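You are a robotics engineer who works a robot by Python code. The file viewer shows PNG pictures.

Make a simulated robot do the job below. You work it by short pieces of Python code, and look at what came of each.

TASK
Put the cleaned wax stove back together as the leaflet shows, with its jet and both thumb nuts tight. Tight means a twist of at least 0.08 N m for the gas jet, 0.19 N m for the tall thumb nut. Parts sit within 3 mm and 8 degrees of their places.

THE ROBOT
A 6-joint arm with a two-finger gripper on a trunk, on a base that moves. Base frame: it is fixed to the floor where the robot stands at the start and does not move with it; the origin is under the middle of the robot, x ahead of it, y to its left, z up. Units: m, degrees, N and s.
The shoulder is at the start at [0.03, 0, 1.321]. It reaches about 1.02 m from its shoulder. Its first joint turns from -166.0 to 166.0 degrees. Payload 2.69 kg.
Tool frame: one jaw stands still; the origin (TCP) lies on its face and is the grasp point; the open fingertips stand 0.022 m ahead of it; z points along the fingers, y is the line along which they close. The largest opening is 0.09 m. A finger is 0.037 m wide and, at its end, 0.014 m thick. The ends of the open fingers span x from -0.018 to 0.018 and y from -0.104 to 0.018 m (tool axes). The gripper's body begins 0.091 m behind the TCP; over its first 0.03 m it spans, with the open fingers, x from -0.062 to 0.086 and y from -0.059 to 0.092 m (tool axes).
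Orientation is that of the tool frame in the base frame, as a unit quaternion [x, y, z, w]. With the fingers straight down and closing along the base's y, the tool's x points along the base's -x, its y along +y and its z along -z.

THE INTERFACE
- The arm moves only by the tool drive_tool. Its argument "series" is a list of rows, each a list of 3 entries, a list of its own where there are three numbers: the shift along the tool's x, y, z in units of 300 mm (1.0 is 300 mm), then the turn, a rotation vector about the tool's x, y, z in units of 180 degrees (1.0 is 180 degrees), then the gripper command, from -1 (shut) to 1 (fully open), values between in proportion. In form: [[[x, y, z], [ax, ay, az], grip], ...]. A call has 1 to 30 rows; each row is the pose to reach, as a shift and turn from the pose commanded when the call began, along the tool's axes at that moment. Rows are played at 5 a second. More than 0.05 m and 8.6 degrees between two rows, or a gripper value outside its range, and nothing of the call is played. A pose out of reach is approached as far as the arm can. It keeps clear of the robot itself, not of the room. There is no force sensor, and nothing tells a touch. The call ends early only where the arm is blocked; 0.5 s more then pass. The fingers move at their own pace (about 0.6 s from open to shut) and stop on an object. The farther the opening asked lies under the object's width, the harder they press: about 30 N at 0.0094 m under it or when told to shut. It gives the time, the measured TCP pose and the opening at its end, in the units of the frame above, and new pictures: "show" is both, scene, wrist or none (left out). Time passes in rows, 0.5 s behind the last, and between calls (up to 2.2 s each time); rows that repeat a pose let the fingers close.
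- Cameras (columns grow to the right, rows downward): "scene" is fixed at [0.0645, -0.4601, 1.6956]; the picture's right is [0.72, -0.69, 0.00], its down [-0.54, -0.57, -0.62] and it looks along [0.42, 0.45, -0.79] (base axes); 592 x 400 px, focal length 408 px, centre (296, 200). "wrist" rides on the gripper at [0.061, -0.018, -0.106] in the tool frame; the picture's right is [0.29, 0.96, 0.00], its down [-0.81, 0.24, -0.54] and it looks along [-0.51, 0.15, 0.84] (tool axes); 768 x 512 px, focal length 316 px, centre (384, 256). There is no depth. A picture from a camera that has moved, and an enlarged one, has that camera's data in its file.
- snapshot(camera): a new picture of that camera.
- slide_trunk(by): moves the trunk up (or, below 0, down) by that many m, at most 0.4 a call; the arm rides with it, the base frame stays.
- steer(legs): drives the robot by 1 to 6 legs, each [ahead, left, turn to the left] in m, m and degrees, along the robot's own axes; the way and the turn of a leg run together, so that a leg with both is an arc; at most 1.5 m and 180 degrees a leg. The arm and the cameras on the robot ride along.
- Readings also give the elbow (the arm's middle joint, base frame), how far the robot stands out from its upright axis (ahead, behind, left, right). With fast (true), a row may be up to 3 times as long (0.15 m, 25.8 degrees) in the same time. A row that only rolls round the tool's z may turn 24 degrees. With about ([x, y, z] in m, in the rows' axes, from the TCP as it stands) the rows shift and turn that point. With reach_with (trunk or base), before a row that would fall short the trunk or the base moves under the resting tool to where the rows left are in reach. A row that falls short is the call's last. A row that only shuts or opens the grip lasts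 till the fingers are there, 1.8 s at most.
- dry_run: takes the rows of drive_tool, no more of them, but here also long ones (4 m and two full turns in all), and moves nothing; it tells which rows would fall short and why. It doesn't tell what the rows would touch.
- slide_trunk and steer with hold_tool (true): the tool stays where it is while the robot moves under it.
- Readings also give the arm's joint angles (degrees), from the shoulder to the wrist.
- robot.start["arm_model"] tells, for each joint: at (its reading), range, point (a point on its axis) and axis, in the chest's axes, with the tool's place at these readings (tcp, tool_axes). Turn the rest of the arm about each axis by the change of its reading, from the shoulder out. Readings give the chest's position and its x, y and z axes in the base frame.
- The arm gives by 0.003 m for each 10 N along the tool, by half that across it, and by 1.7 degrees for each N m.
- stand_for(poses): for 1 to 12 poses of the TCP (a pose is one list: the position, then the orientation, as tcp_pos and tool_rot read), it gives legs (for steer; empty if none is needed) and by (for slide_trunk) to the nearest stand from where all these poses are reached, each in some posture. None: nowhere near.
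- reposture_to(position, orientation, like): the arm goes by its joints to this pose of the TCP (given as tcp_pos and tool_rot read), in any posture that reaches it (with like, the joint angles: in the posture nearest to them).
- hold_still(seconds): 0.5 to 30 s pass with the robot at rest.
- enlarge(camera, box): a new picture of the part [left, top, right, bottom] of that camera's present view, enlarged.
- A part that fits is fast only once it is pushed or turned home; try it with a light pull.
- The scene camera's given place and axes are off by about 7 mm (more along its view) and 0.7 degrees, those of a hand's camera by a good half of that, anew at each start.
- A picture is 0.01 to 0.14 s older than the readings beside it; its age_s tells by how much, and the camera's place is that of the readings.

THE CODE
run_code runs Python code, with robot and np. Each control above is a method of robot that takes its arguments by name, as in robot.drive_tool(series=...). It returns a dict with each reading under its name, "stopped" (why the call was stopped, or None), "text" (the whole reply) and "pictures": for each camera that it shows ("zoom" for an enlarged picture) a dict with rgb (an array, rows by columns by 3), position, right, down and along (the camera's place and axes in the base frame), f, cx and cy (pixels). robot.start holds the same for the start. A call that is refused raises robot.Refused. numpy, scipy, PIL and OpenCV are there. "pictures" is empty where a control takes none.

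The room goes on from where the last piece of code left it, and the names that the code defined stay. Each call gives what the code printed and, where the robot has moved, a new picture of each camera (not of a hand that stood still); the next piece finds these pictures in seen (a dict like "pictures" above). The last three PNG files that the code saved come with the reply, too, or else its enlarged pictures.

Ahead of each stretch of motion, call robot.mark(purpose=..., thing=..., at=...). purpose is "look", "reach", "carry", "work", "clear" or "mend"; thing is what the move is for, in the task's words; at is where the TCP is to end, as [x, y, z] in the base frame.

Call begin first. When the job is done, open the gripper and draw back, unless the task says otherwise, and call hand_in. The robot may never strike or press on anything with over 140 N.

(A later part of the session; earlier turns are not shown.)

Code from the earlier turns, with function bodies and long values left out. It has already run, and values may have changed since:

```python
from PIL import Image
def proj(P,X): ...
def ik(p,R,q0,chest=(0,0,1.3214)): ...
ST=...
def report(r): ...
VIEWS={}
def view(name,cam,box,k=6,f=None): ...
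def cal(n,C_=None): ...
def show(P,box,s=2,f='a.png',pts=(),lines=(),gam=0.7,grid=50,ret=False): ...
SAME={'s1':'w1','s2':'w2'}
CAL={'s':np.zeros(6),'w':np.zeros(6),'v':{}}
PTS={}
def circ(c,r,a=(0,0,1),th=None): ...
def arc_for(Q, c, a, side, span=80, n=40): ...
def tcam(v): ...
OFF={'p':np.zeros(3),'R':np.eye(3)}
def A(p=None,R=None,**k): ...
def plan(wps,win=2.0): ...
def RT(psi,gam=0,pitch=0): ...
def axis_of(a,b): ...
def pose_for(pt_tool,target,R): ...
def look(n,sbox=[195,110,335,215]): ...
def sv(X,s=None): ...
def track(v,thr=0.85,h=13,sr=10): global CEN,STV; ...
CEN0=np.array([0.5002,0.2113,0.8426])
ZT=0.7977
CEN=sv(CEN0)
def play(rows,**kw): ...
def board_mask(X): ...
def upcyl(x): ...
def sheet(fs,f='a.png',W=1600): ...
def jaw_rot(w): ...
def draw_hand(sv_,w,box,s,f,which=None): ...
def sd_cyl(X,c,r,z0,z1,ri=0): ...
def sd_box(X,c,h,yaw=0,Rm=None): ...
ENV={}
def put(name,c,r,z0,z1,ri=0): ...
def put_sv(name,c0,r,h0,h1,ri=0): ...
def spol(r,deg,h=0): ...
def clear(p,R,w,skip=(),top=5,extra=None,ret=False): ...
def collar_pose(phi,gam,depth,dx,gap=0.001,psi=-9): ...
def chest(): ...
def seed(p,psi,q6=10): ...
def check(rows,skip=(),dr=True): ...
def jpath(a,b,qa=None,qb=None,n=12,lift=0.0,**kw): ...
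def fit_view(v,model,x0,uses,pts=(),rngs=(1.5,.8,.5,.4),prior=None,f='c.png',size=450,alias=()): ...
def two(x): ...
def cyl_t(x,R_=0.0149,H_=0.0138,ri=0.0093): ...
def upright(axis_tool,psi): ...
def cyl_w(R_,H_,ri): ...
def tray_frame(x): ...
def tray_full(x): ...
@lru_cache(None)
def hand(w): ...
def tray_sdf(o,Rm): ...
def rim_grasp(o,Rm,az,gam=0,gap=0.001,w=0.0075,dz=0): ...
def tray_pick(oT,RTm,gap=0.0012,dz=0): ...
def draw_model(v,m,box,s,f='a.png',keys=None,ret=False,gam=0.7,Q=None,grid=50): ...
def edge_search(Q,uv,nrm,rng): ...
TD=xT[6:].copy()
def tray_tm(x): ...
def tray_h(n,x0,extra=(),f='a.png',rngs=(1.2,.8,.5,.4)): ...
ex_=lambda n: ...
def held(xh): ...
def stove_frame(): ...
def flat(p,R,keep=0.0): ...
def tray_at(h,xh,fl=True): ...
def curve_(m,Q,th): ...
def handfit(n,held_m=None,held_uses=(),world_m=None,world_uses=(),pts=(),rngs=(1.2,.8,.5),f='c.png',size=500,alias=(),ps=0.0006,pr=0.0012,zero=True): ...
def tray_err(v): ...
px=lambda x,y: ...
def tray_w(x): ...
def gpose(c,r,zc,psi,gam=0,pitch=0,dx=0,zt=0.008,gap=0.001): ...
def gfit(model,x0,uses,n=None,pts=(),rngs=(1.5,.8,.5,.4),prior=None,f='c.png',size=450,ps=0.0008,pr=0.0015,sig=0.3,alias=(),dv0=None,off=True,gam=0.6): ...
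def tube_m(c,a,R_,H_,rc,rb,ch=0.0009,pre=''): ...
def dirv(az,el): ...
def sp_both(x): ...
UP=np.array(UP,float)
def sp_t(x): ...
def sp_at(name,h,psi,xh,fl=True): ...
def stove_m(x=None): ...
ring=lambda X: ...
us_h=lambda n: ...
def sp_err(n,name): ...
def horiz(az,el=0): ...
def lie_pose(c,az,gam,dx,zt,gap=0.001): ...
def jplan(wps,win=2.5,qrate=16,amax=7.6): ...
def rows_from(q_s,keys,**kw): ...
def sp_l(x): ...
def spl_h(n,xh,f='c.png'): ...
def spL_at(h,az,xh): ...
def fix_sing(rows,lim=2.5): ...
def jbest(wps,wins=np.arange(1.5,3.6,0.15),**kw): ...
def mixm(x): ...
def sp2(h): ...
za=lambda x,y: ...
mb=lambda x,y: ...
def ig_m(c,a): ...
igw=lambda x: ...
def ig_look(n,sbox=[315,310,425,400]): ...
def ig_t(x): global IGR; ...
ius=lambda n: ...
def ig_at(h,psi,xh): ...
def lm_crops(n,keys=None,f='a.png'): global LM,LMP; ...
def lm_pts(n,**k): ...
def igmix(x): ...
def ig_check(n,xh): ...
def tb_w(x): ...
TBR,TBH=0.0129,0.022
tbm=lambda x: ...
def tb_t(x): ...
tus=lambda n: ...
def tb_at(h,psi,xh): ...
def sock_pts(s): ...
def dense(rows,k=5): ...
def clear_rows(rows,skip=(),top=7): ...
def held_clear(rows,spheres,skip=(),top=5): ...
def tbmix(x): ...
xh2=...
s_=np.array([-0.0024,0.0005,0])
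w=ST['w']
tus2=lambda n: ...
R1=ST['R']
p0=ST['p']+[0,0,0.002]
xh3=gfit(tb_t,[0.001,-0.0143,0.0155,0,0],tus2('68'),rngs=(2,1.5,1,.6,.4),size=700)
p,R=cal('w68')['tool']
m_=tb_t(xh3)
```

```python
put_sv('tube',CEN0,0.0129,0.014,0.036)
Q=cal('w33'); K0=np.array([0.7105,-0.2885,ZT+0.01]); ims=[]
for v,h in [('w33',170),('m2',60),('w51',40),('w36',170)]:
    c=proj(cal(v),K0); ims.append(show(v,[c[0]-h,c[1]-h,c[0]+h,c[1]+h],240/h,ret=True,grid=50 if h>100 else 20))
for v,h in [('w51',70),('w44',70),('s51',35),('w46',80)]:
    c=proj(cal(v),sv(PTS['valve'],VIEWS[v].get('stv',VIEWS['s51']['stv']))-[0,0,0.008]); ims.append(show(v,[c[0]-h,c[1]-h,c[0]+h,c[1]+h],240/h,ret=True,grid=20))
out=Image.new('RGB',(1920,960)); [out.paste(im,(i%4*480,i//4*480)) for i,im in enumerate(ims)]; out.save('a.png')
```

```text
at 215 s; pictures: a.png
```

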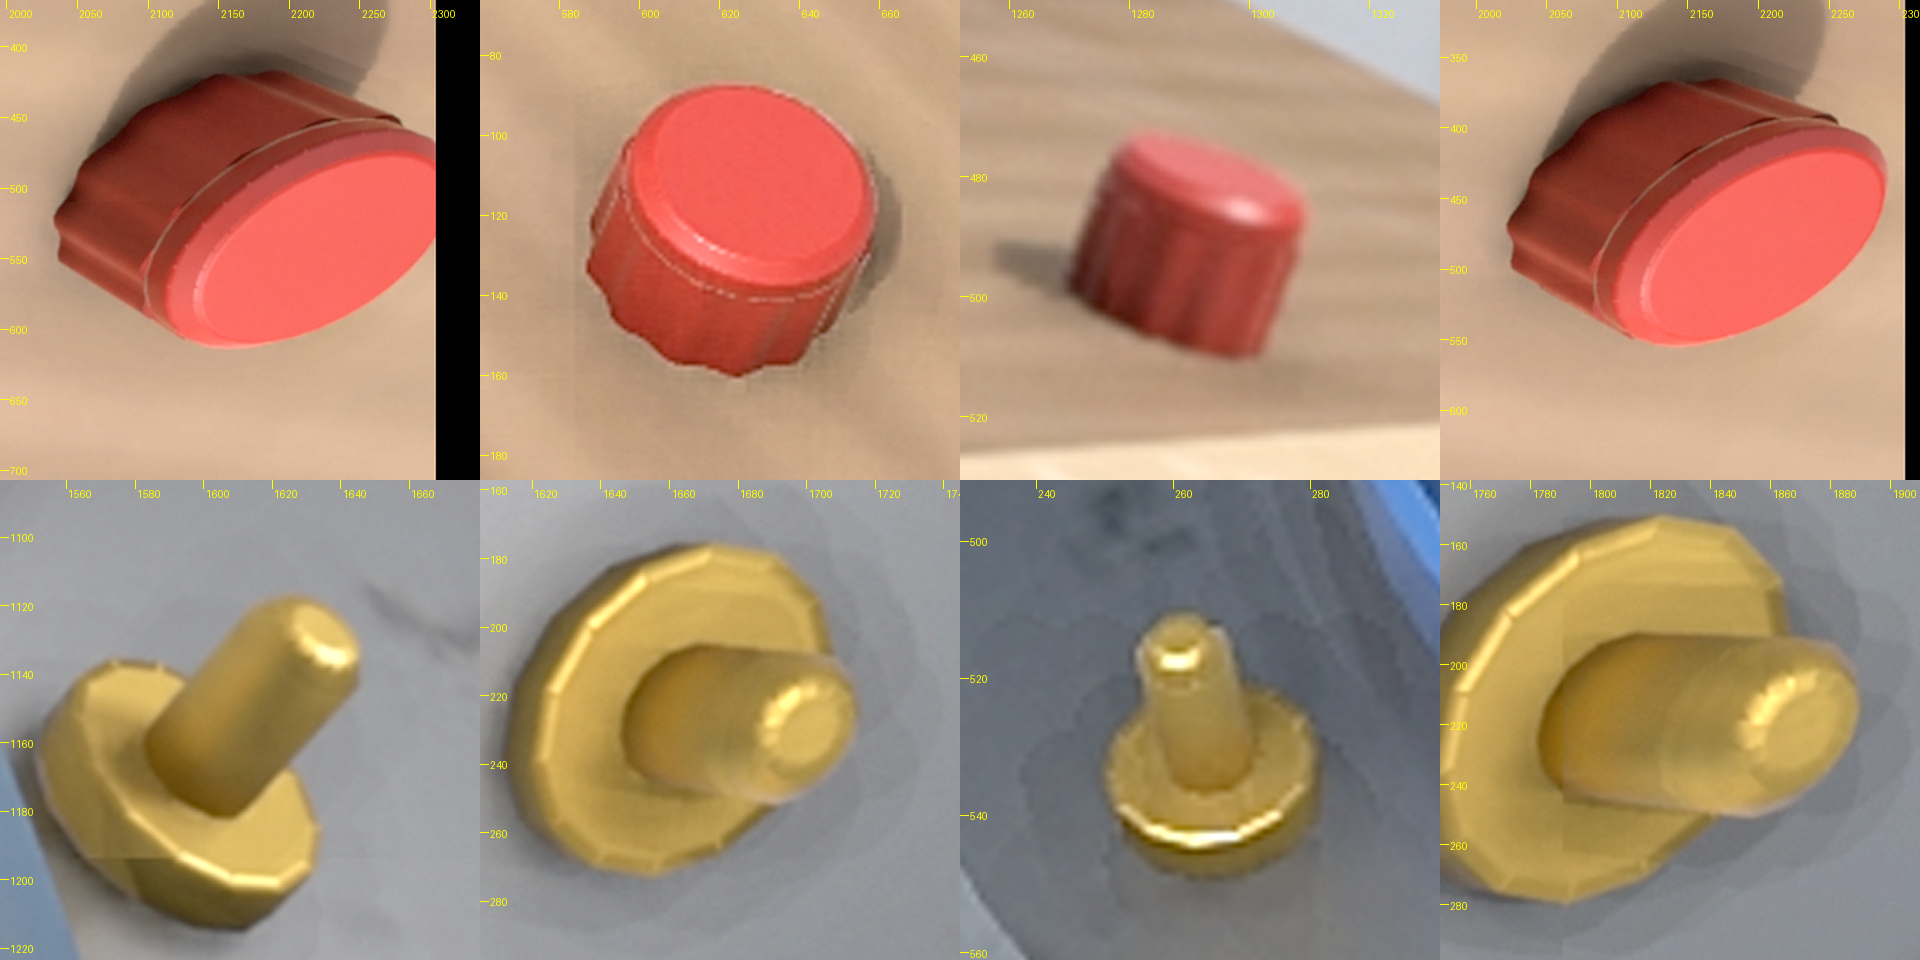

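```python
def kn_m(c,a,d):
    c=np.array(c,float); H,rt,h2,r2,h3=d
    return {'top':(c+a*H,rt,a),'sh':(c+a*h2,r2,a),'seam':(c+a*h3,r2+0.0002,a),'bot':(c,0.0138,a),'side':(None,c,c+a*h3,0.014)}
xk=gfit(lambda x:kn_m([x[0],x[1],x[2]],UP,x[3:]),[0.7105,-0.2885,ZT,0.019,0.0113,0.017,0.013,0.014],
   [('m2','top',(-90,90)),('m2','sh','far'),('m2','seam','near'),('m2','bot','near'),('w36','top','all'),('w36','sh','near'),('w36','seam','near'),('w36','bot','near'),('w33','top',(-90,90)),('w33','sh','near'),('w33','seam','near'),('w33','bot','near')],rngs=(1.2,.8,.5,.3),size=520)
```

```text
fit [ 0.7117 -0.2886  0.798   0.0181  0.0114  0.0172  0.0137  0.014 ] res 0.074
at 215 s; pictures: c.png
```

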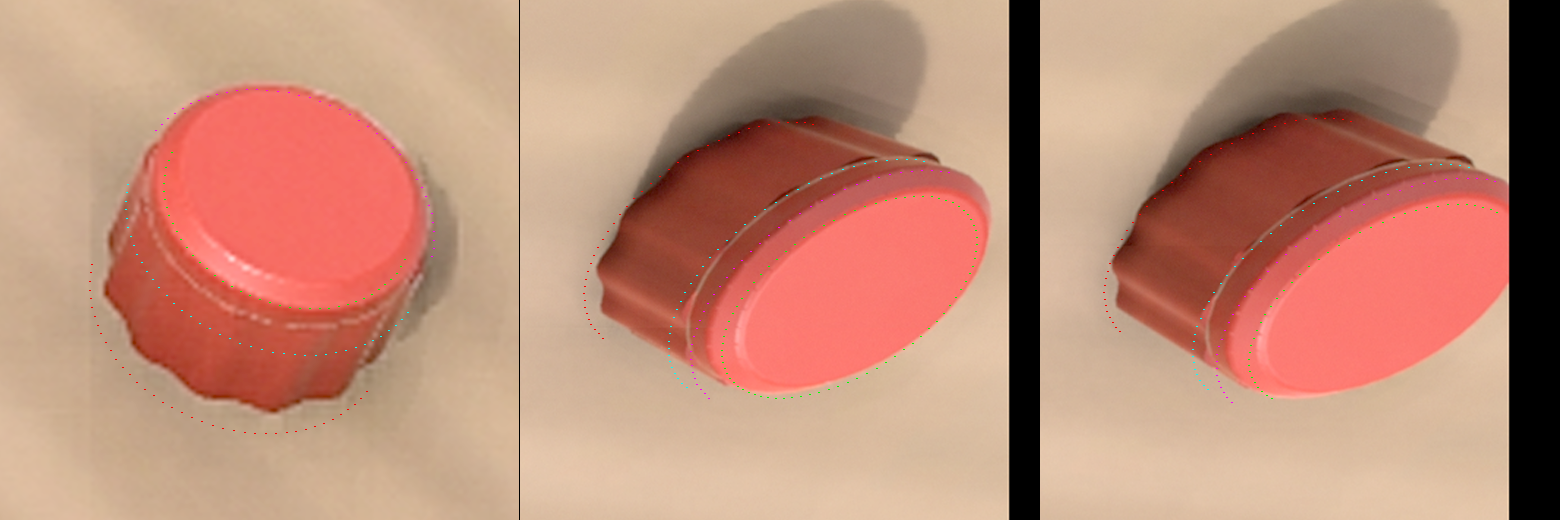

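```python
def kn_m(c,a,d):
    c=np.array(c,float); H,rt,h2,r2,h3,rb=d
    return {'top':(c+a*H,rt,a),'sh':(c+a*h2,r2,a),'seam':(c+a*h3,r2+0.0001,a),'bot':(c,rb,a),'side':(None,c,c+a*h3,rb)}
xk=gfit(lambda x:kn_m([x[0],x[1],x[2]],UP,x[3:]),[0.7125,-0.2885,ZT+0.0005,0.018,0.0105,0.0168,0.0123,0.0138,0.0127],
   [('m2','top',(-90,90)),('m2','sh','far'),('m2','seam','near'),('m2','bot','near'),('w36','top','all'),('w36','sh','near'),('w36','seam','near'),('w36','bot','near'),('w33','top',(-90,90)),('w33','sh','near'),('w33','seam','near'),('w33','bot','near')],rngs=(1.2,.8,.5,.3),size=520)
```

```text
fit [ 0.7132 -0.288   0.7982  0.0193  0.0109  0.017   0.0127  0.0141  0.0128] res 0.067
at 215 s; pictures: c.png
```

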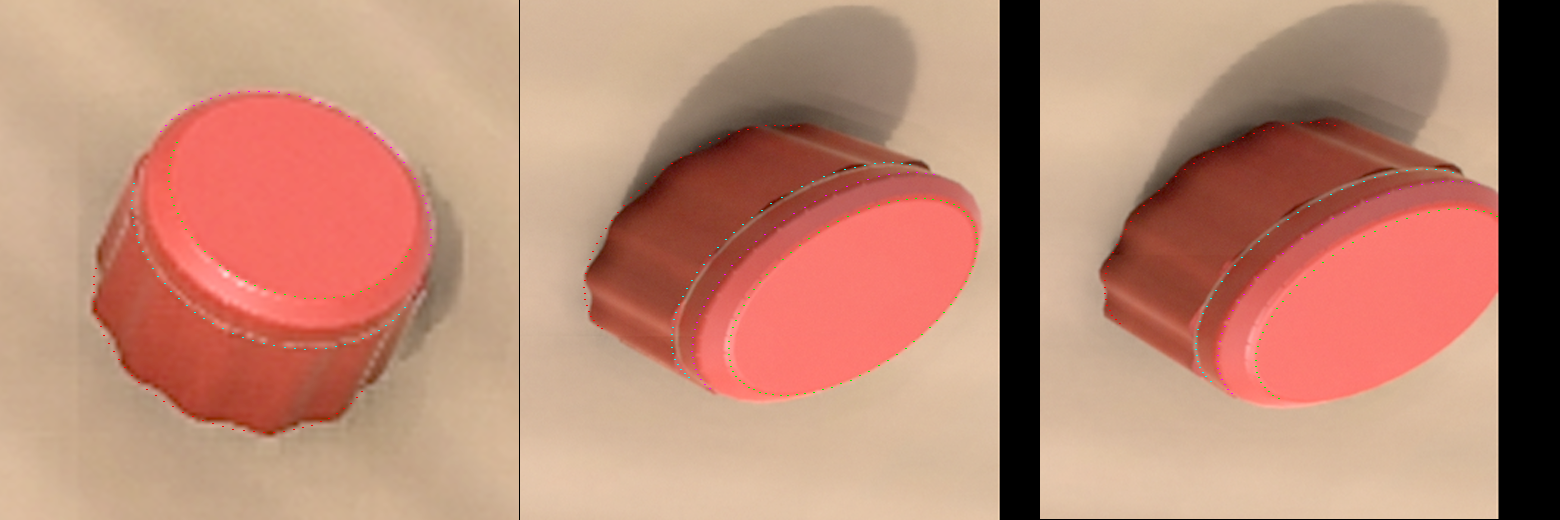

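```python
KN=xk[:2].copy(); KD=xk[3:].copy(); KR=0.013; put('knob',KN,KR,ZT,ZT+0.0196)
vs=sv(PTS['valve'])
for psi in (-11,0,10):
    for dx in (-0.002,-0.005):
        p,R=gpose(vs,KR,CEN[2]+0.004,psi,dx=dx,zt=0.0235,gap=0); print(psi,dx,end=' '); clear(p,R,0.031,top=4,skip=('valve',))
pg,Rg=gpose(KN,KR,0.798,-11,dx=-0.004,zt=0.0245,gap=0.001)
up=dict(p=ST['p']+[0,0.001,0.055],v=0.022)
OFF['p']=np.array([0.001,-0.001,0.002]); OFF['R']=np.eye(3)
ph=pg+[0,0,0.026+0.15]+Rg[:,1]*0.0015
rows=jplan([up,A([0.52,0.14,0.96],RT(-2),v=0.035),A(ph,Rg)],win=2.2); check(rows)
print(ik(pg,Rg,ST['jq'][-1],chest()-[0,0,0.15]))
```

```text
-11 -0.002 trayw/fixed 3.1  stove/fixed 5.0  trayf/fixed 5.1  valveflange/fixed 6.2
-11 -0.005 stove/fixed 5.0  trayw/fixed 6.0  valveflange/fixed 6.1  trayf/fixed 7.4
0 -0.002 trayw/tip -1.6  stove/fixed 5.0  valveflange/fixed 6.2  trayf/tip 6.8
0 -0.005 trayw/tip 0.8  stove/fixed 5.0  valveflange/fixed 6.1  trayf/tip 8.1
10 -0.002 trayw/tip -4.2  stove/fixed 5.0  trayf/tip 5.8  valveflange/fixed 6.2
10 -0.005 trayw/tip -3.1  stove/fixed 5.0  valveflange/fixed 6.1  trayf/tip 6.2
18 rows, max turn 2.1 q min [-24.  52.   0.  53.  -1.  12. -11.] max [ 22.  71.   0. 109.  -0.  56.  25.] end [ 22.  71.   0.  53.  -0.  56. -11.]
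18 rows; q min [-24.  52.   0.  53.  -1.  12. -11.] max [ 22.  71.   0. 109.  -0.  56.  25.] end [ 22.  71.   0.  53.  -0.  56. -11.] max step [4. 3. 0. 8. 0. 3. 3.] err 0.0
path: tube/fixed 0.6 @0.2  jet/fixed 4.5 @0.2  collar/fixed 5.9 @0.2  spR/bump 10.3 @0.2  studR/back 10.8 @0.2  ign/tip 17.2 @1.2  trayf/fixed 17.7 @0.2
every row is in reach
(array([ 22.0297,  73.9809,   0.    ,  50.5807,  -0.1812,  55.439 , -10.933 ]), np.float64(1.6946306667421864e-14))
at 215 s; pictures: scene, wrist
```

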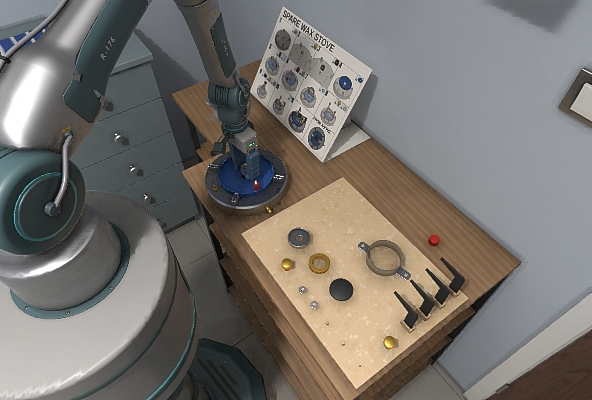

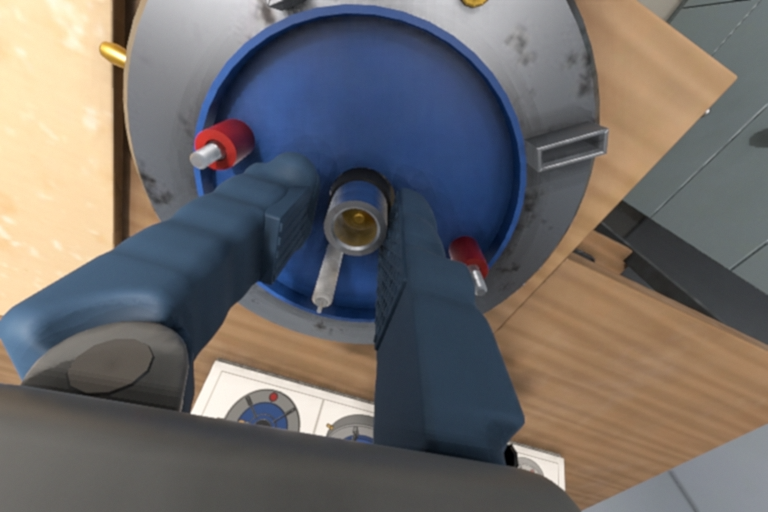

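```python
rows=jplan([dict(p=ST['p']+[0,0.002,0.004],n=1),dict(p=ST['p']+[0,0.002,0.055],v=0.022),A([0.52,0.14,0.96],RT(-2),v=0.035),A(ph,Rg)],win=2.0); clear_rows(rows)
robot.mark(purpose='reach',thing='knob',at=[float(v) for v in pg])
play(rows); view('s69a','scene',[195,110,335,215],6); track('s69a')
r=robot.slide_trunk(by=-0.15); ST['last']=r; ST['p']=ST['p']+[0,0,-0.15]; report(r); print(r['text'])
look('69',[385,190,475,270]); 
knm=lambda x:kn_m([x[0],x[1],0.798],UP,KD)
CAL['v']['w69']=np.zeros(6); draw_model('w69',knm(KN),[700,300,1500,900],1.5,'a.png'); show('s69',[0,0,540,480],2,'b.png')
```

```text
18 rows, max turn 2.2 q min [-24.  52.   0.  53.  -1.  12. -11.] max [ 22.  71.   0. 109.  -0.  56.  25.] end [ 22.  71.   0.  53.  -0.  56. -11.]
path: tube/fixed 0.6 @0.2  jet/fixed 4.6 @0.2  collar/fixed 5.7 @0.2  spR/bump 10.2 @0.2  studR/back 10.8 @0.2  ign/tip 16.1 @2.4  trayf/fixed 17.5 @0.2
t 219.6 tcp [ 0.7119 -0.2719  0.9977] yaw -10.9 open 0.0318 | meas-cmd mm [ 0.6 -0.9  1.2] deg [0.01 0.11 0.09] q [21.8, 71.0, 0.0, 52.9, 0.0, 56.0, -10.8] 
stove shift mm [ -8.74 -21.06] turn deg -3.18 34 feat, res 0.30
t 222.2 tcp [ 0.7111 -0.2714  0.8493] yaw -10.9 open 0.0318 | meas-cmd mm [-0.2 -0.4  2.8] deg [0.01 0.11 0.09] q [21.8, 71.1, 0.0, 52.8, 0.0, 56.0, -10.9] 
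t: 222.2
tcp_pos: [0.7111, -0.2714, 0.8493]
tool_rot: [0.095, 0.995, 0.0, -0.001]
opening: 0.0318
joint angles: [21.8, 71.1, 0.0, 52.8, 0.0, 56.0, -10.9]
elbow: [0.3984, -0.1454, 1.2663]
trunk travel left (down, up): [-0.24, 0.3]
robot x, y, heading: [0.0022, 0.0009, -0.2]
stands out: [0.809, 0.27, 0.27, 0.335]
chest position: [0.0054, -0.0007, 1.1724]
chest axes: [[1.0, 0.0, -0.004], [0.0, 1.0, 0.0014], [0.004, -0.0014, 1.0]]
at 222 s; pictures: scene, wrist, a.png, b.png
```

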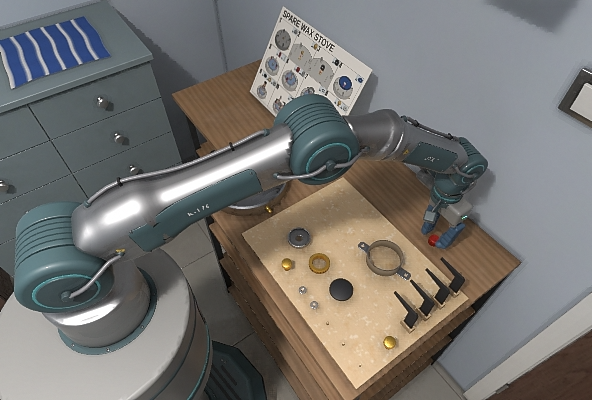

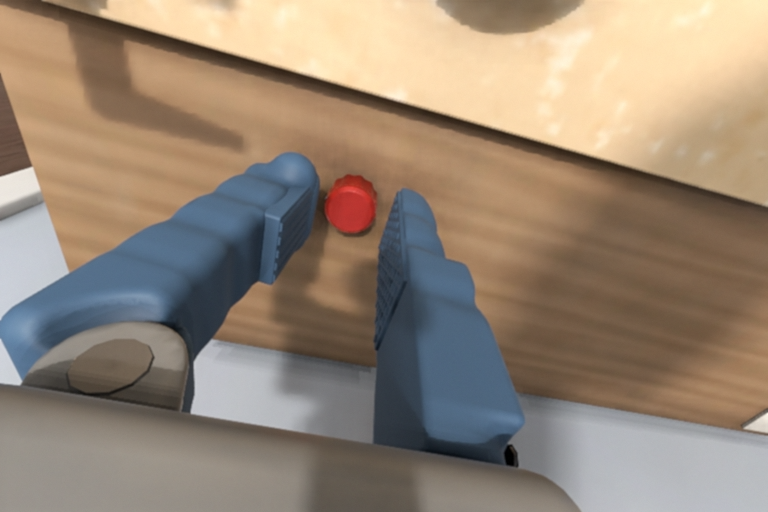

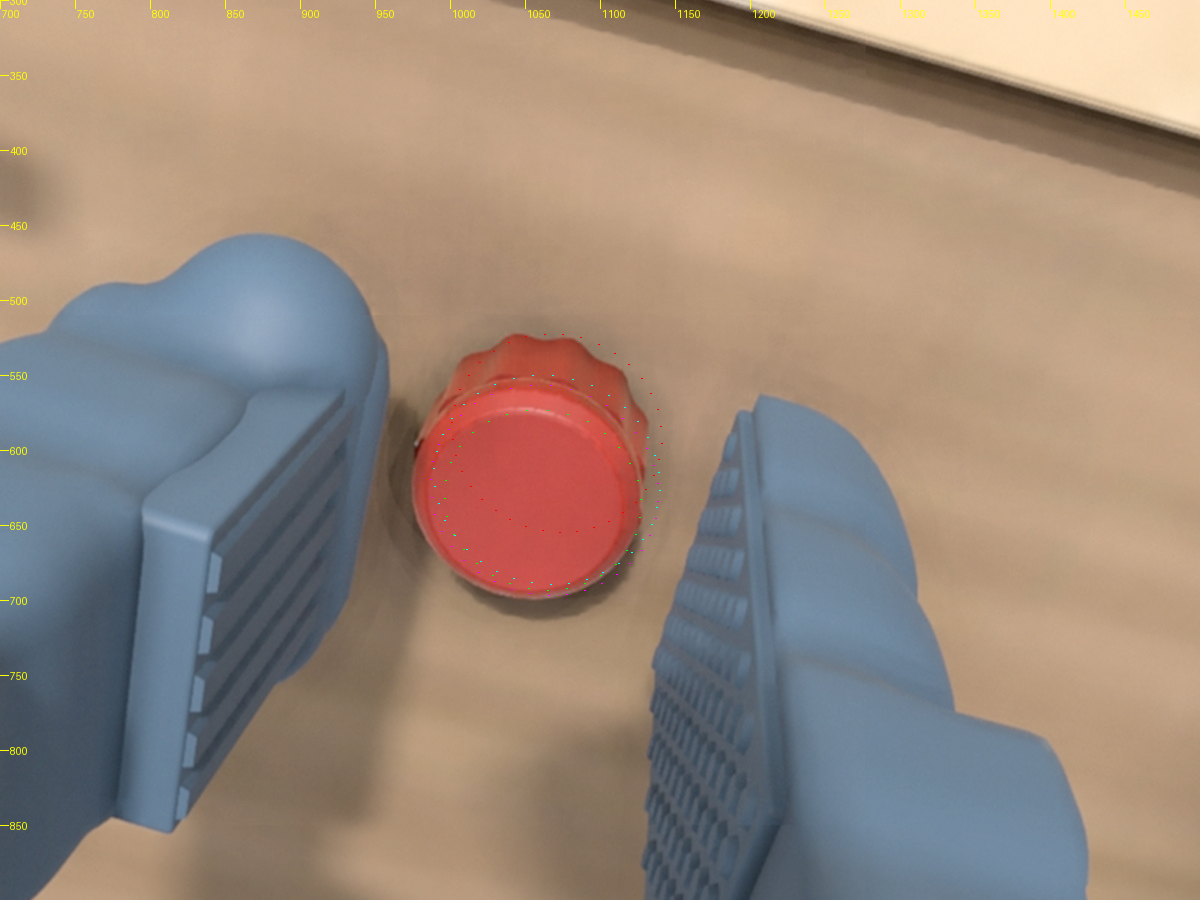

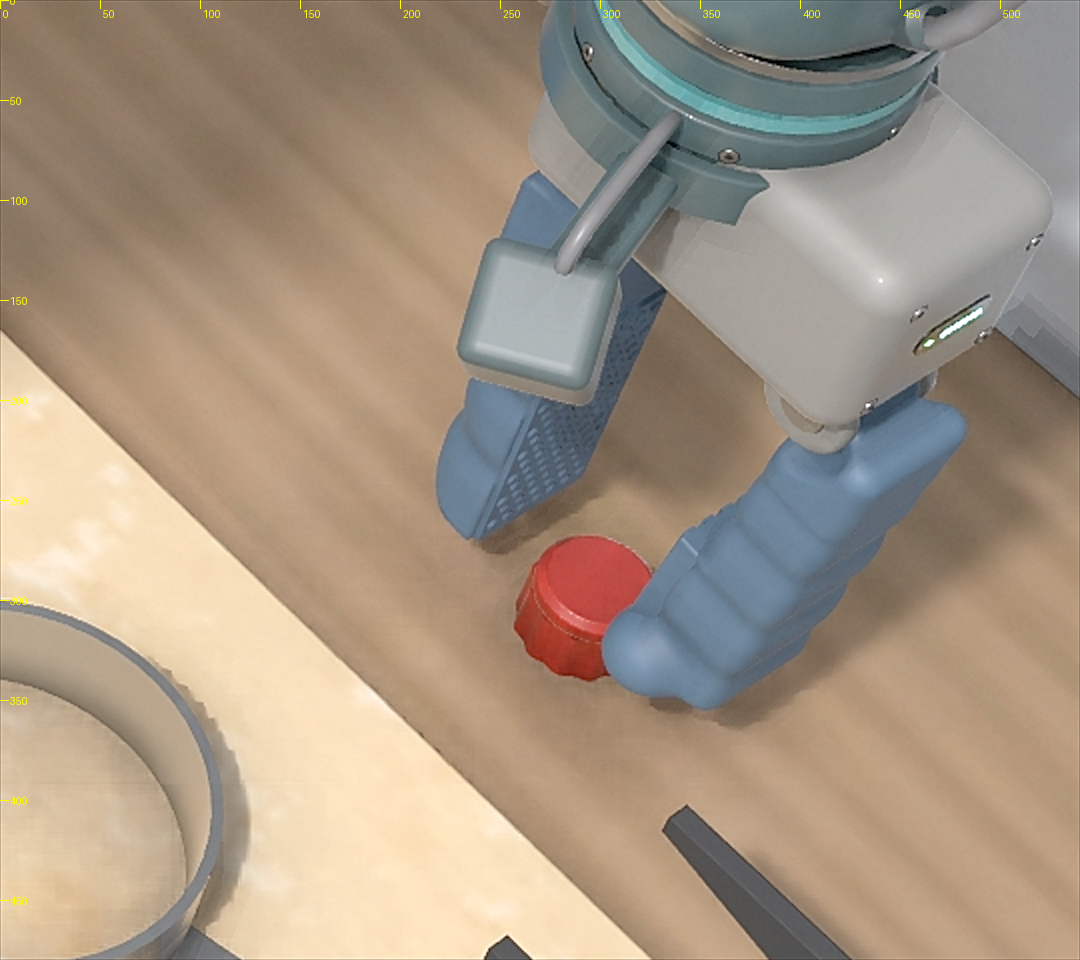

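```python
x_=gfit(lambda x:kn_m([x[0],x[1],0.798],UP,x[2:]),np.r_[KN,KD],[('m2','top',(-90,90)),('m2','sh','far'),('m2','seam','near'),('m2','bot','near'),('w69','top',(-90,90)),('w69','sh','far'),('w69','seam','near'),('w69','bot',(-70,70))],'69',dv0=[0,0.002,0,0,0,0],ps=0.0015,prior=lambda x:np.r_[(x[2:]-KD)/0.0001],size=600)
KN=x_[:2]; KD=x_[2:]
pg,Rg=gpose(KN,KR,0.798,-11,dx=-0.004,zt=0.0247,gap=0.0012)
rows=plan([A(pg+[0,0,0.018],Rg,v=0.006),A(pg,Rg,v=0.007)]); check(rows,dr=False); play(rows); look('70',[385,190,475,270])
kn_t=lambda x:kn_m(x[:3],axis_of(x[3],x[4]),KD)
kus=lambda n:[('t:w'+n,'top',(-90,90)),('t:w'+n,'sh',(120,240)),('t:w'+n,'seam',(-70,70)),('t:w'+n,'bot',(-60,60))]
xh=gfit(kn_t,[-0.004,-0.0142,0.0247,0,0],kus('70'),rngs=(2,1.2,.8,.5),prior=lambda x:[x[3]/0.003,x[4]/0.003],size=600,f='a.png')
```

```text
fit [ 0.7134 -0.288   0.0193  0.0108  0.017   0.0127  0.014   0.0128] res 0.050 dv [-0.06  1.99 -0.82] [0.   0.01 0.  ]
OFF [-0.21  1.23  2.06] [0.03 0.14 0.06]
7 rows; q min [ 22.  71.   0.  51.  -0.  55. -11.] max [ 22.  74.   0.  53.  -0.  56. -11.] end [ 22.  74.   0.  51.  -0.  55. -11.] max step [0. 1. 0. 1. 0. 0. 0.] err 0.0
path: knob/fixed 0.7 @4.6  table/fixed 2.5 @7.0  board/tip 27.1 @6.6  sup3/back 52.2 @6.0  sup2/cam 67.8 @7.0  shield/fixed 79.0 @0.2  sup1/cam 99.0 @7.0
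t 223.8 tcp [ 0.7131 -0.2748  0.8221] yaw -10.9 open 0.0318 | meas-cmd mm [ 0.7 -0.3  1.5] deg [-0.21  0.05  0.16] q [21.9, 74.1, 0.0, 51.0, -0.2, 54.6, -10.9] 
fit [-0.0038 -0.0151  0.024   0.0002 -0.0004] res 0.090
at 224 s; pictures: scene, wrist, c.png, a.png
```

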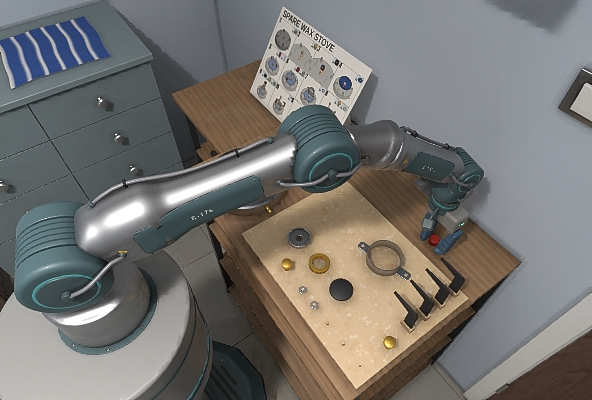

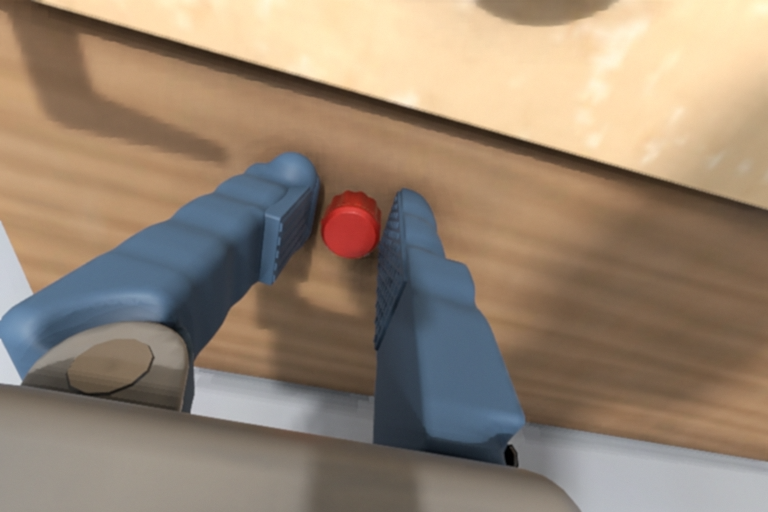

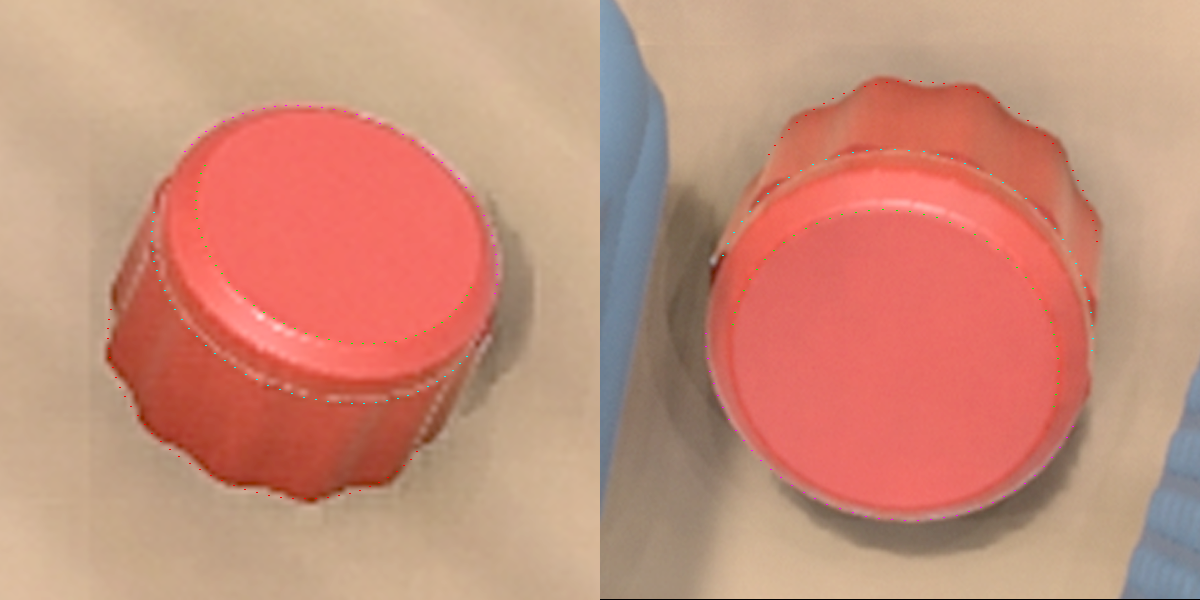

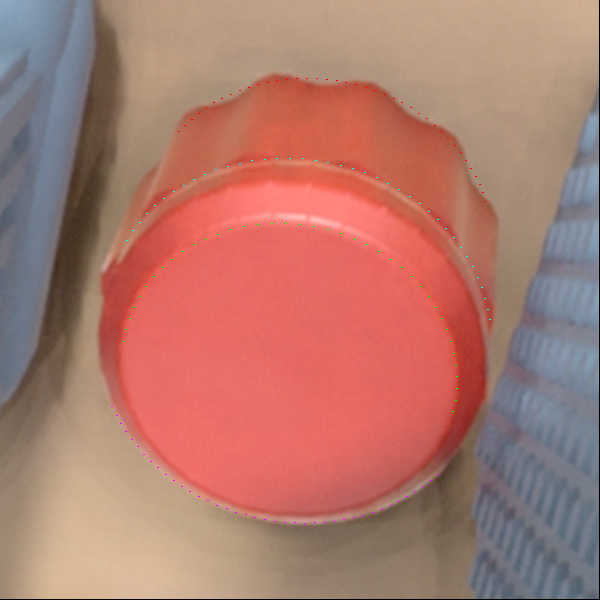

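```python
R1=ST['R']; p1=ST['p']-R1[:,1]*0.0012
play([(p1,R1,0.028),(p1,R1,0.0245),(p1,R1,0.019),(p1,R1,0.019)])
look('71',[385,190,475,270]); xh=gfit(kn_t,xh+[0,0.0025,0,0,0],kus('71'),rngs=(1.5,.8,.5),prior=lambda x:[x[3]/0.01,x[4]/0.01],size=600)
ENV.pop('knob',None)
def kn_at(h,psi,xh):
    vs=sv(PTS['valve']); R=upright(axis_of(xh[3],xh[4]),psi); return pose_for(xh[:3],[vs[0],vs[1],CEN[2]+0.004+h],R),R
up=dict(p=ST['p']+[0,0,0.025],v=0.014)
OFF['p']=np.array([0.0,-0.001,0.002]); OFF['R']=np.eye(3)
ph,Rh=kn_at(0.0124+0.008,-11,xh)
rows=jplan([up,A([0.67,-0.20,0.90],Rh),A([0.42,0.09,0.915],Rh),A(ph+[0,-0.01,0.02],Rh),A(ph,Rh,v=0.013)],win=2.5); check(rows)
HS=np.array([[*(xh[:3]+[0.009*np.cos(a),0.009*np.sin(a),-0.004]),0.004] for a in np.linspace(0,6.28,12)]); held_clear(rows,HS)
```

```text
t 225.0 tcp [ 0.7109 -0.2765  0.8218] yaw -10.9 open 0.0258 | meas-cmd mm [-1.2 -0.8  1.2] deg [-0.09  0.15  0.16] q [22.1, 74.3, 0.0, 50.3, -0.1, 55.1, -11.2] 
fit [-0.0036 -0.0131  0.0239  0.002  -0.0007] res 0.089
20 rows, max turn 1.4 q min [-32.  32.   0.  51.  -0.  18. -11.] max [ 22.  74.   0. 130.  -0.  55.  43.] end [-32.  37.   0. 125.  -0.  18.  43.]
20 rows; q min [-32.  32.   0.  51.  -0.  18. -11.] max [ 22.  74.   0. 130.  -0.  55.  43.] end [-32.  37.   0. 125.  -0.  18.  43.] max step [6. 6. 0. 9. 0. 3. 6.] err 0.0
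path: table/fixed 2.6 @0.2  valve/fixed 14.2 @20.0  trayw/fixed 15.1 @20.0  valveflange/fixed 23.0 @20.0  trayf/fixed 24.6 @20.0  stove/fixed 25.8 @20.0  board/tip 28.3 @0.2
every row is in reach
held: table 1.2 @0.2  valve 9.3 @20.0  trayw 14.5 @20.0  valveflange 20.5 @20.0  trayf 23.8 @20.0
at 225 s; pictures: scene, wrist, c.png
```

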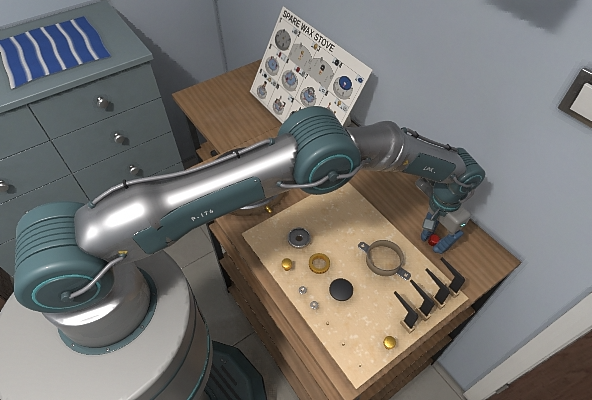

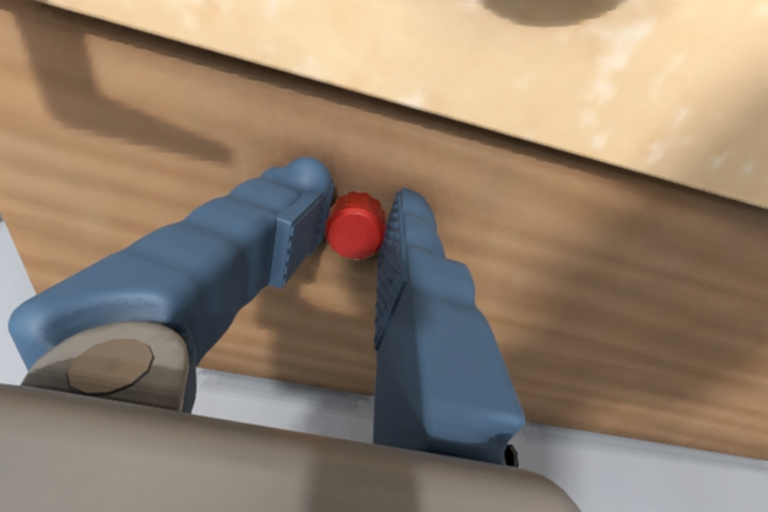

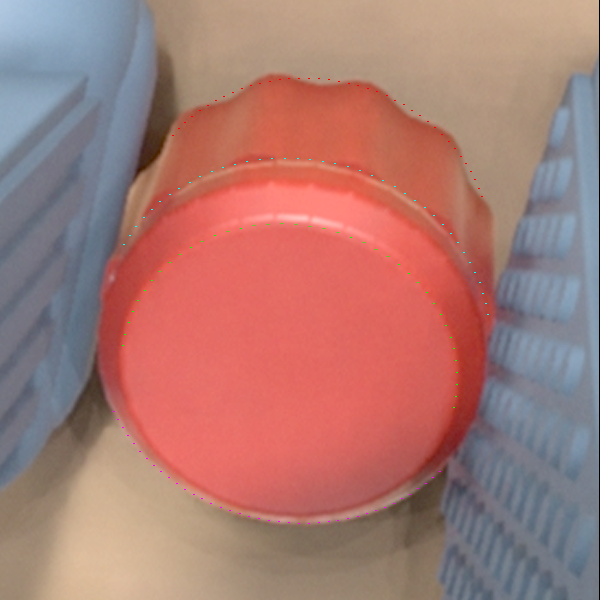

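```python
robot.mark(purpose='carry',thing='knob',at=[float(v) for v in kn_at(0,-11,xh)[0]])
play(rows); look('72',[175,120,315,225]); track('s72'); CAL['v']['w72']=np.zeros(6)
show('w72',[0,0,2304,1536],0.6,'a.png',grid=200); show('s72',[0,0,840,630],1.5,'b.png',grid=100); lm_crops('72',['studL','studR'],f='c.png')
```

```text
t 230.0 tcp [0.3967 0.2225 0.8893] yaw -10.8 open 0.0258 | meas-cmd mm [-1.6 -0.4  0.4] deg [-0.2   0.01  0.22] q [-31.2, 36.9, 0.0, 125.5, -0.4, 17.6, 42.4] 
stove shift mm [ -8.77 -21.06] turn deg -3.16 25 feat, res 0.30
at 230 s; pictures: scene, wrist, a.png, b.png, c.png
```

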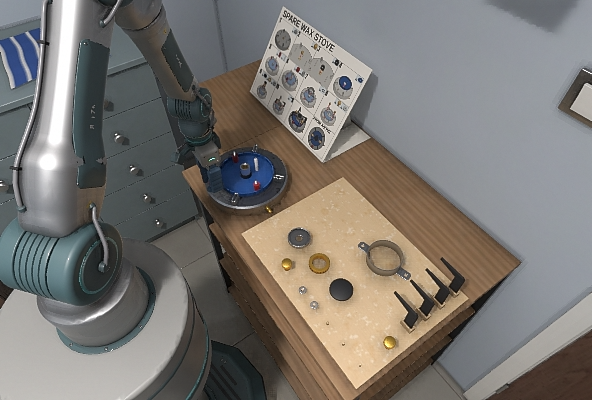

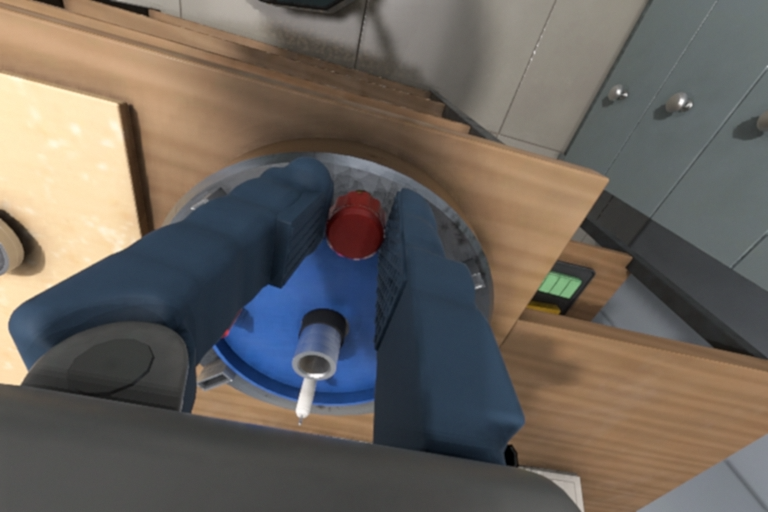

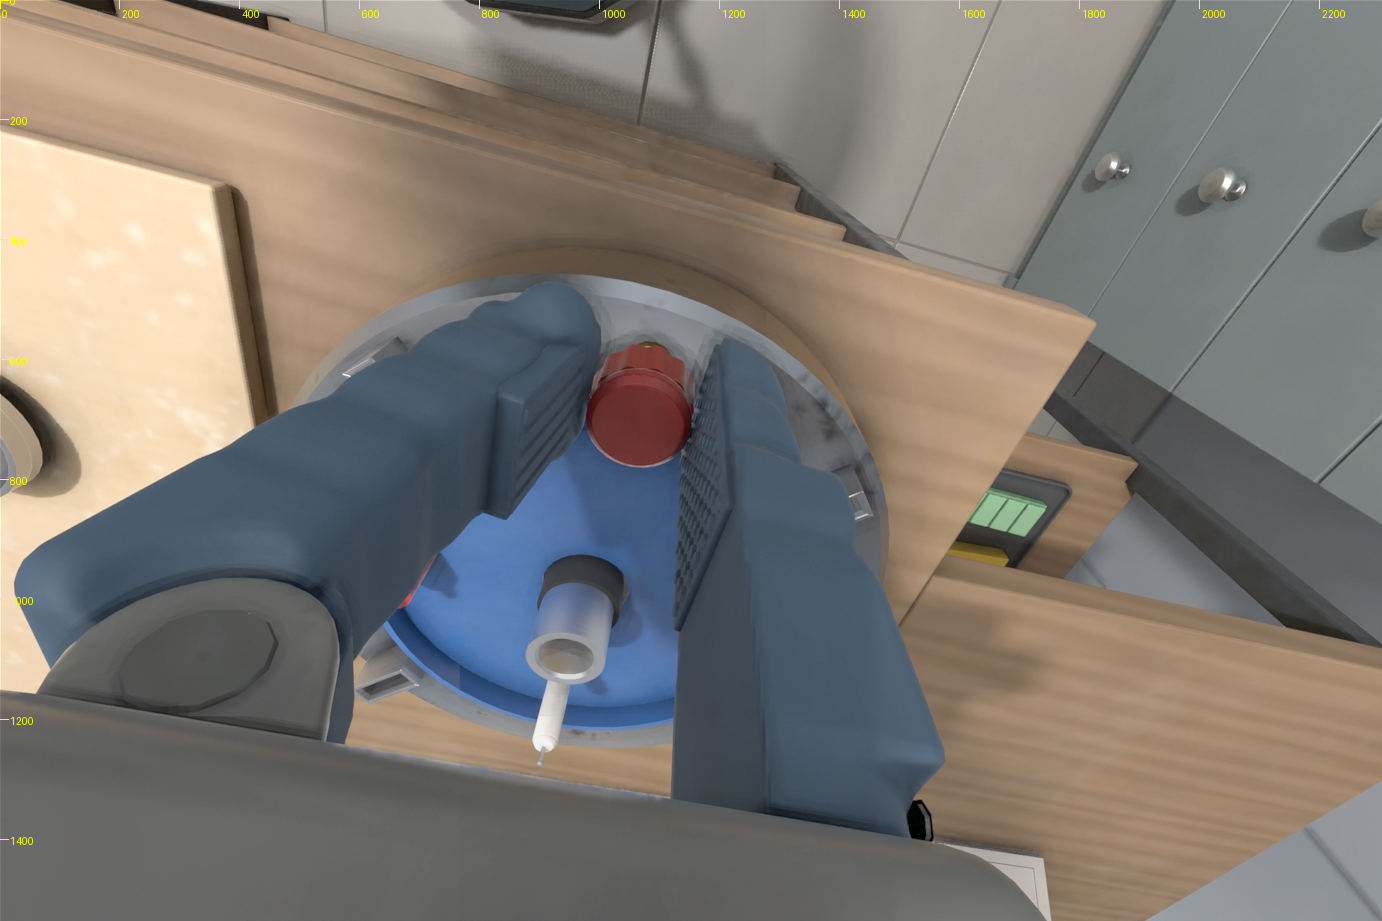

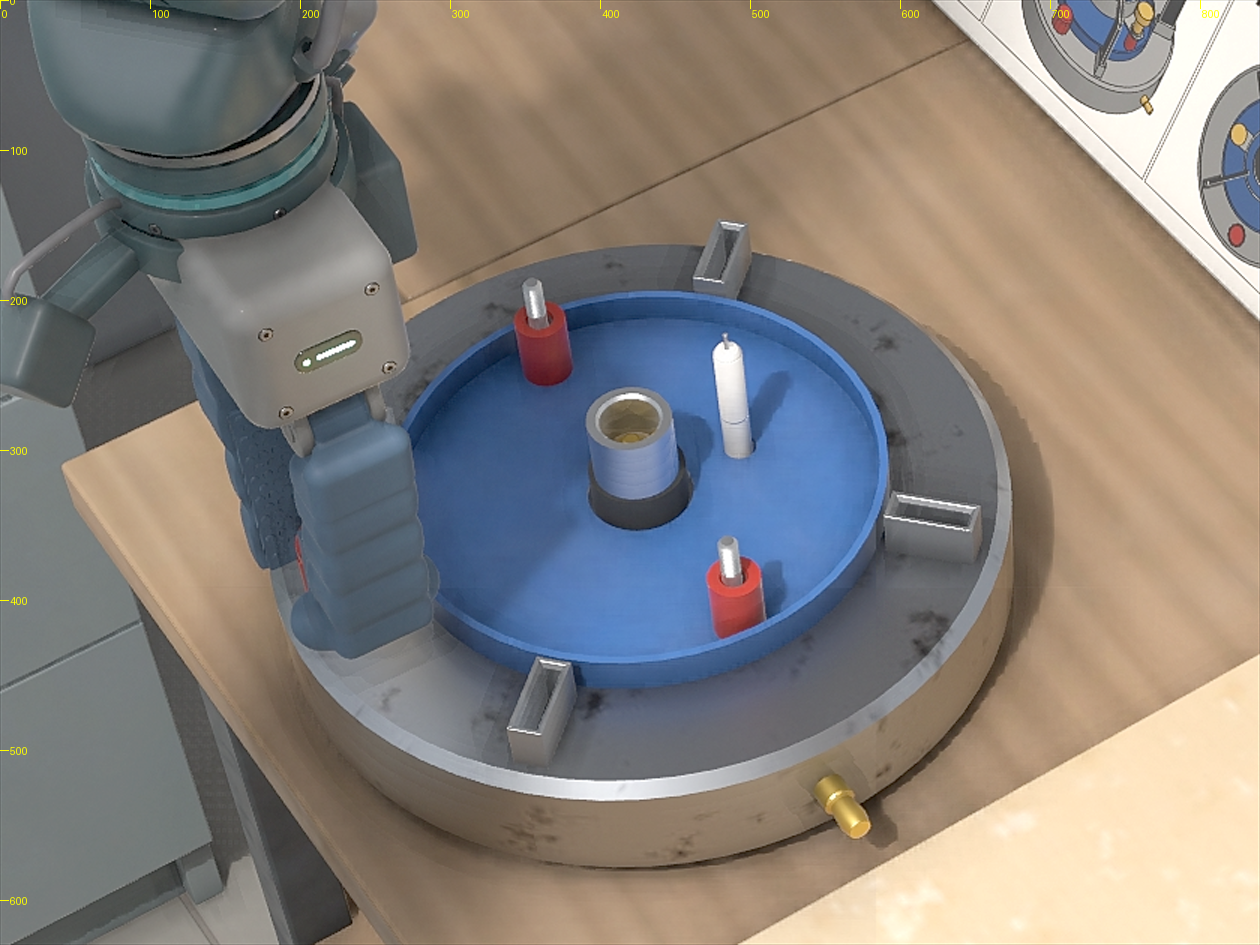

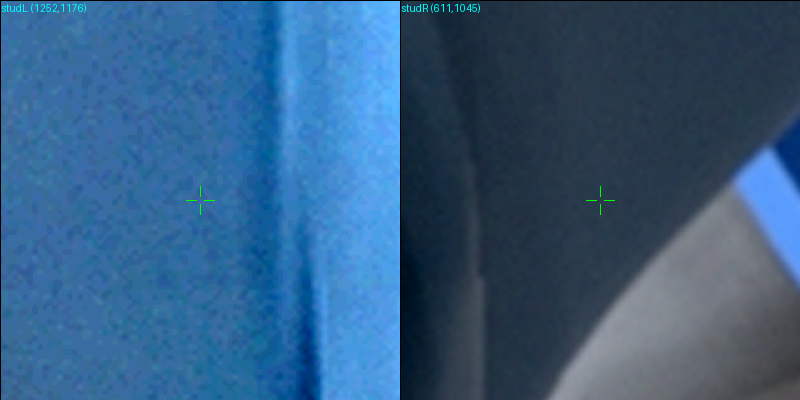

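```python
def rim_m(x): return {'r1':((x[0],x[1],CEN[2]),x[2],UP),'r2':((x[0],x[1],CEN[2]-x[4]),x[3],UP),'r3':((x[0],x[1],ZT),x[3],UP)}
xr=gfit(rim_m,[CEN[0],CEN[1],0.1105,0.1145,0.004],[('s72','r1',(-45,150)),('s72','r2',(-45,80)),('s72','r2',(100,160)),('s72','r3',(-45,60))],rngs=(2,1.2,.8,.5),size=900,f='a.png'); print((xr[:2]-CEN[:2])*1000)
xt_=gfit(lambda x:tube_m([x[0],x[1],CEN[2]+0.025],UP,TBR,TBH,0.0101,0.0092,ch=0.0012),CEN[:2],[('s72','top','all'),('s72','ch','all'),('s72','side','all')],f=None); print((xt_-CEN[:2])*1000)
xy_=gfit(lambda x:tray_full(np.r_[x[0],x[1],0.8448,0,0,0,TD]),CEN[:2],[('s72','top',(-40,200)),('s72','topi',(-40,200))],f=None); print((xy_-CEN[:2])*1000); TRAYC=np.r_[xy_-CEN[:2],0.0022]
```

```text
fit [0.4918 0.1905 0.1107 0.1146 0.0045] res 0.045
[0.3368 0.2743]
fit [0.4914 0.1896] res 0.038
[-0.0373 -0.6518]
fit [0.4922 0.1904] res 0.037
[0.7666 0.1164]
at 230 s; pictures: a.png
```

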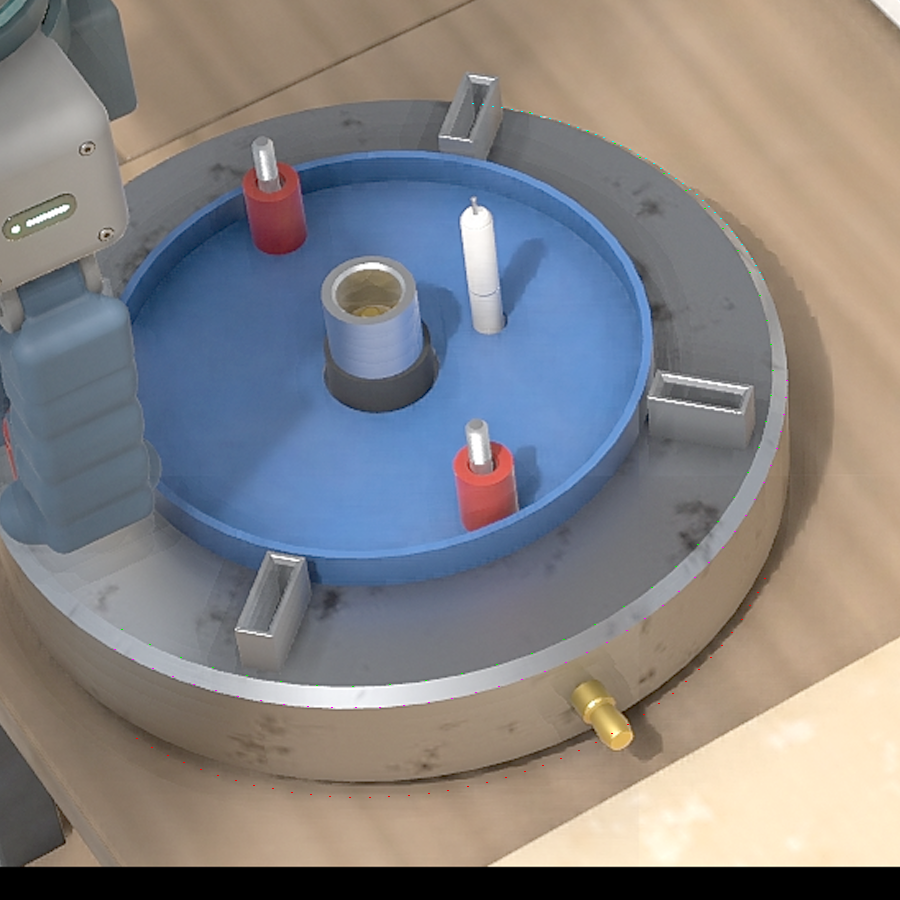

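```python
s_old=VIEWS['s44']['stv']; Co=sv(CEN0,s_old)
def rim_o(x): return {'r1':((Co[0]+x[0],Co[1]+x[1],CEN[2]),x[2],UP),'r2':((Co[0]+x[0],Co[1]+x[1],CEN[2]-x[4]),x[3],UP)}
xr=gfit(rim_o,[0,0,0.1107,0.1146,0.0042],[('w44','r1',(-60,130)),('w44','r2',(-60,80)),('w57','r1',(-130,-50)),('w57','r1',(70,130)),('w51','r1',(-75,-20)),('w51','r2',(-75,-20)),('s44','r1',(-80,120)),('s44','r2',(-80,80))],rngs=(1.2,.8,.5),size=480,f='a.png'); print(xr*1000)
RIM=xr.copy(); TUBEC=xt_-CEN[:2]
_sm=stove_m
def stove_m(x=None):
    m=_sm(); c=CEN+[RIM[0],RIM[1],0]; m['r1']=(c,RIM[2],UP); m['r2']=(c-[0,0,RIM[4]],RIM[3],UP)
    m.update(tube_m([*(CEN[:2]+TUBEC),CEN[2]+0.025],UP,TBR,TBH,0.0101,0.0092,ch=0.0012,pre='tb'))
    s=sv(PTS['valve']); m['fl']=((s[0],s[1],CEN[2]),0.0069,UP); return m
Q=cal('w72'); m_=stove_m()
for a in range(-180,180,20): print(a,proj(Q,circ(*m_['r1'],arc_for(Q,m_['r1'][0],UP,(a,a+1),n=1))).round(0),end='; ')
```

```text
fit [-0.0003 -0.0002  0.1107  0.1147  0.0036] res 0.051
[ -0.3014  -0.2163 110.6641 114.6766   3.5725]
-180 [[ 918. 1236.]]; -160 [[1050. 1244.]]; -140 [[1178. 1225.]]; -120 [[1294. 1179.]]; -100 [[1391. 1105.]]; -80 [[1454. 1002.]]; -60 [[1469.  873.]]; -40 [[1417.  731.]]; -20 [[1286.  598.]]; 0 [[1087.  507.]]; 20 [[858. 486.]]; 40 [[655. 543.]]; 60 [[520. 658.]]; 80 [[468. 796.]]; 100 [[489. 932.]]; 120 [[ 560. 1049.]]; 140 [[ 664. 1139.]]; 160 [[ 787. 1201.]];
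at 230 s; pictures: a.png
```

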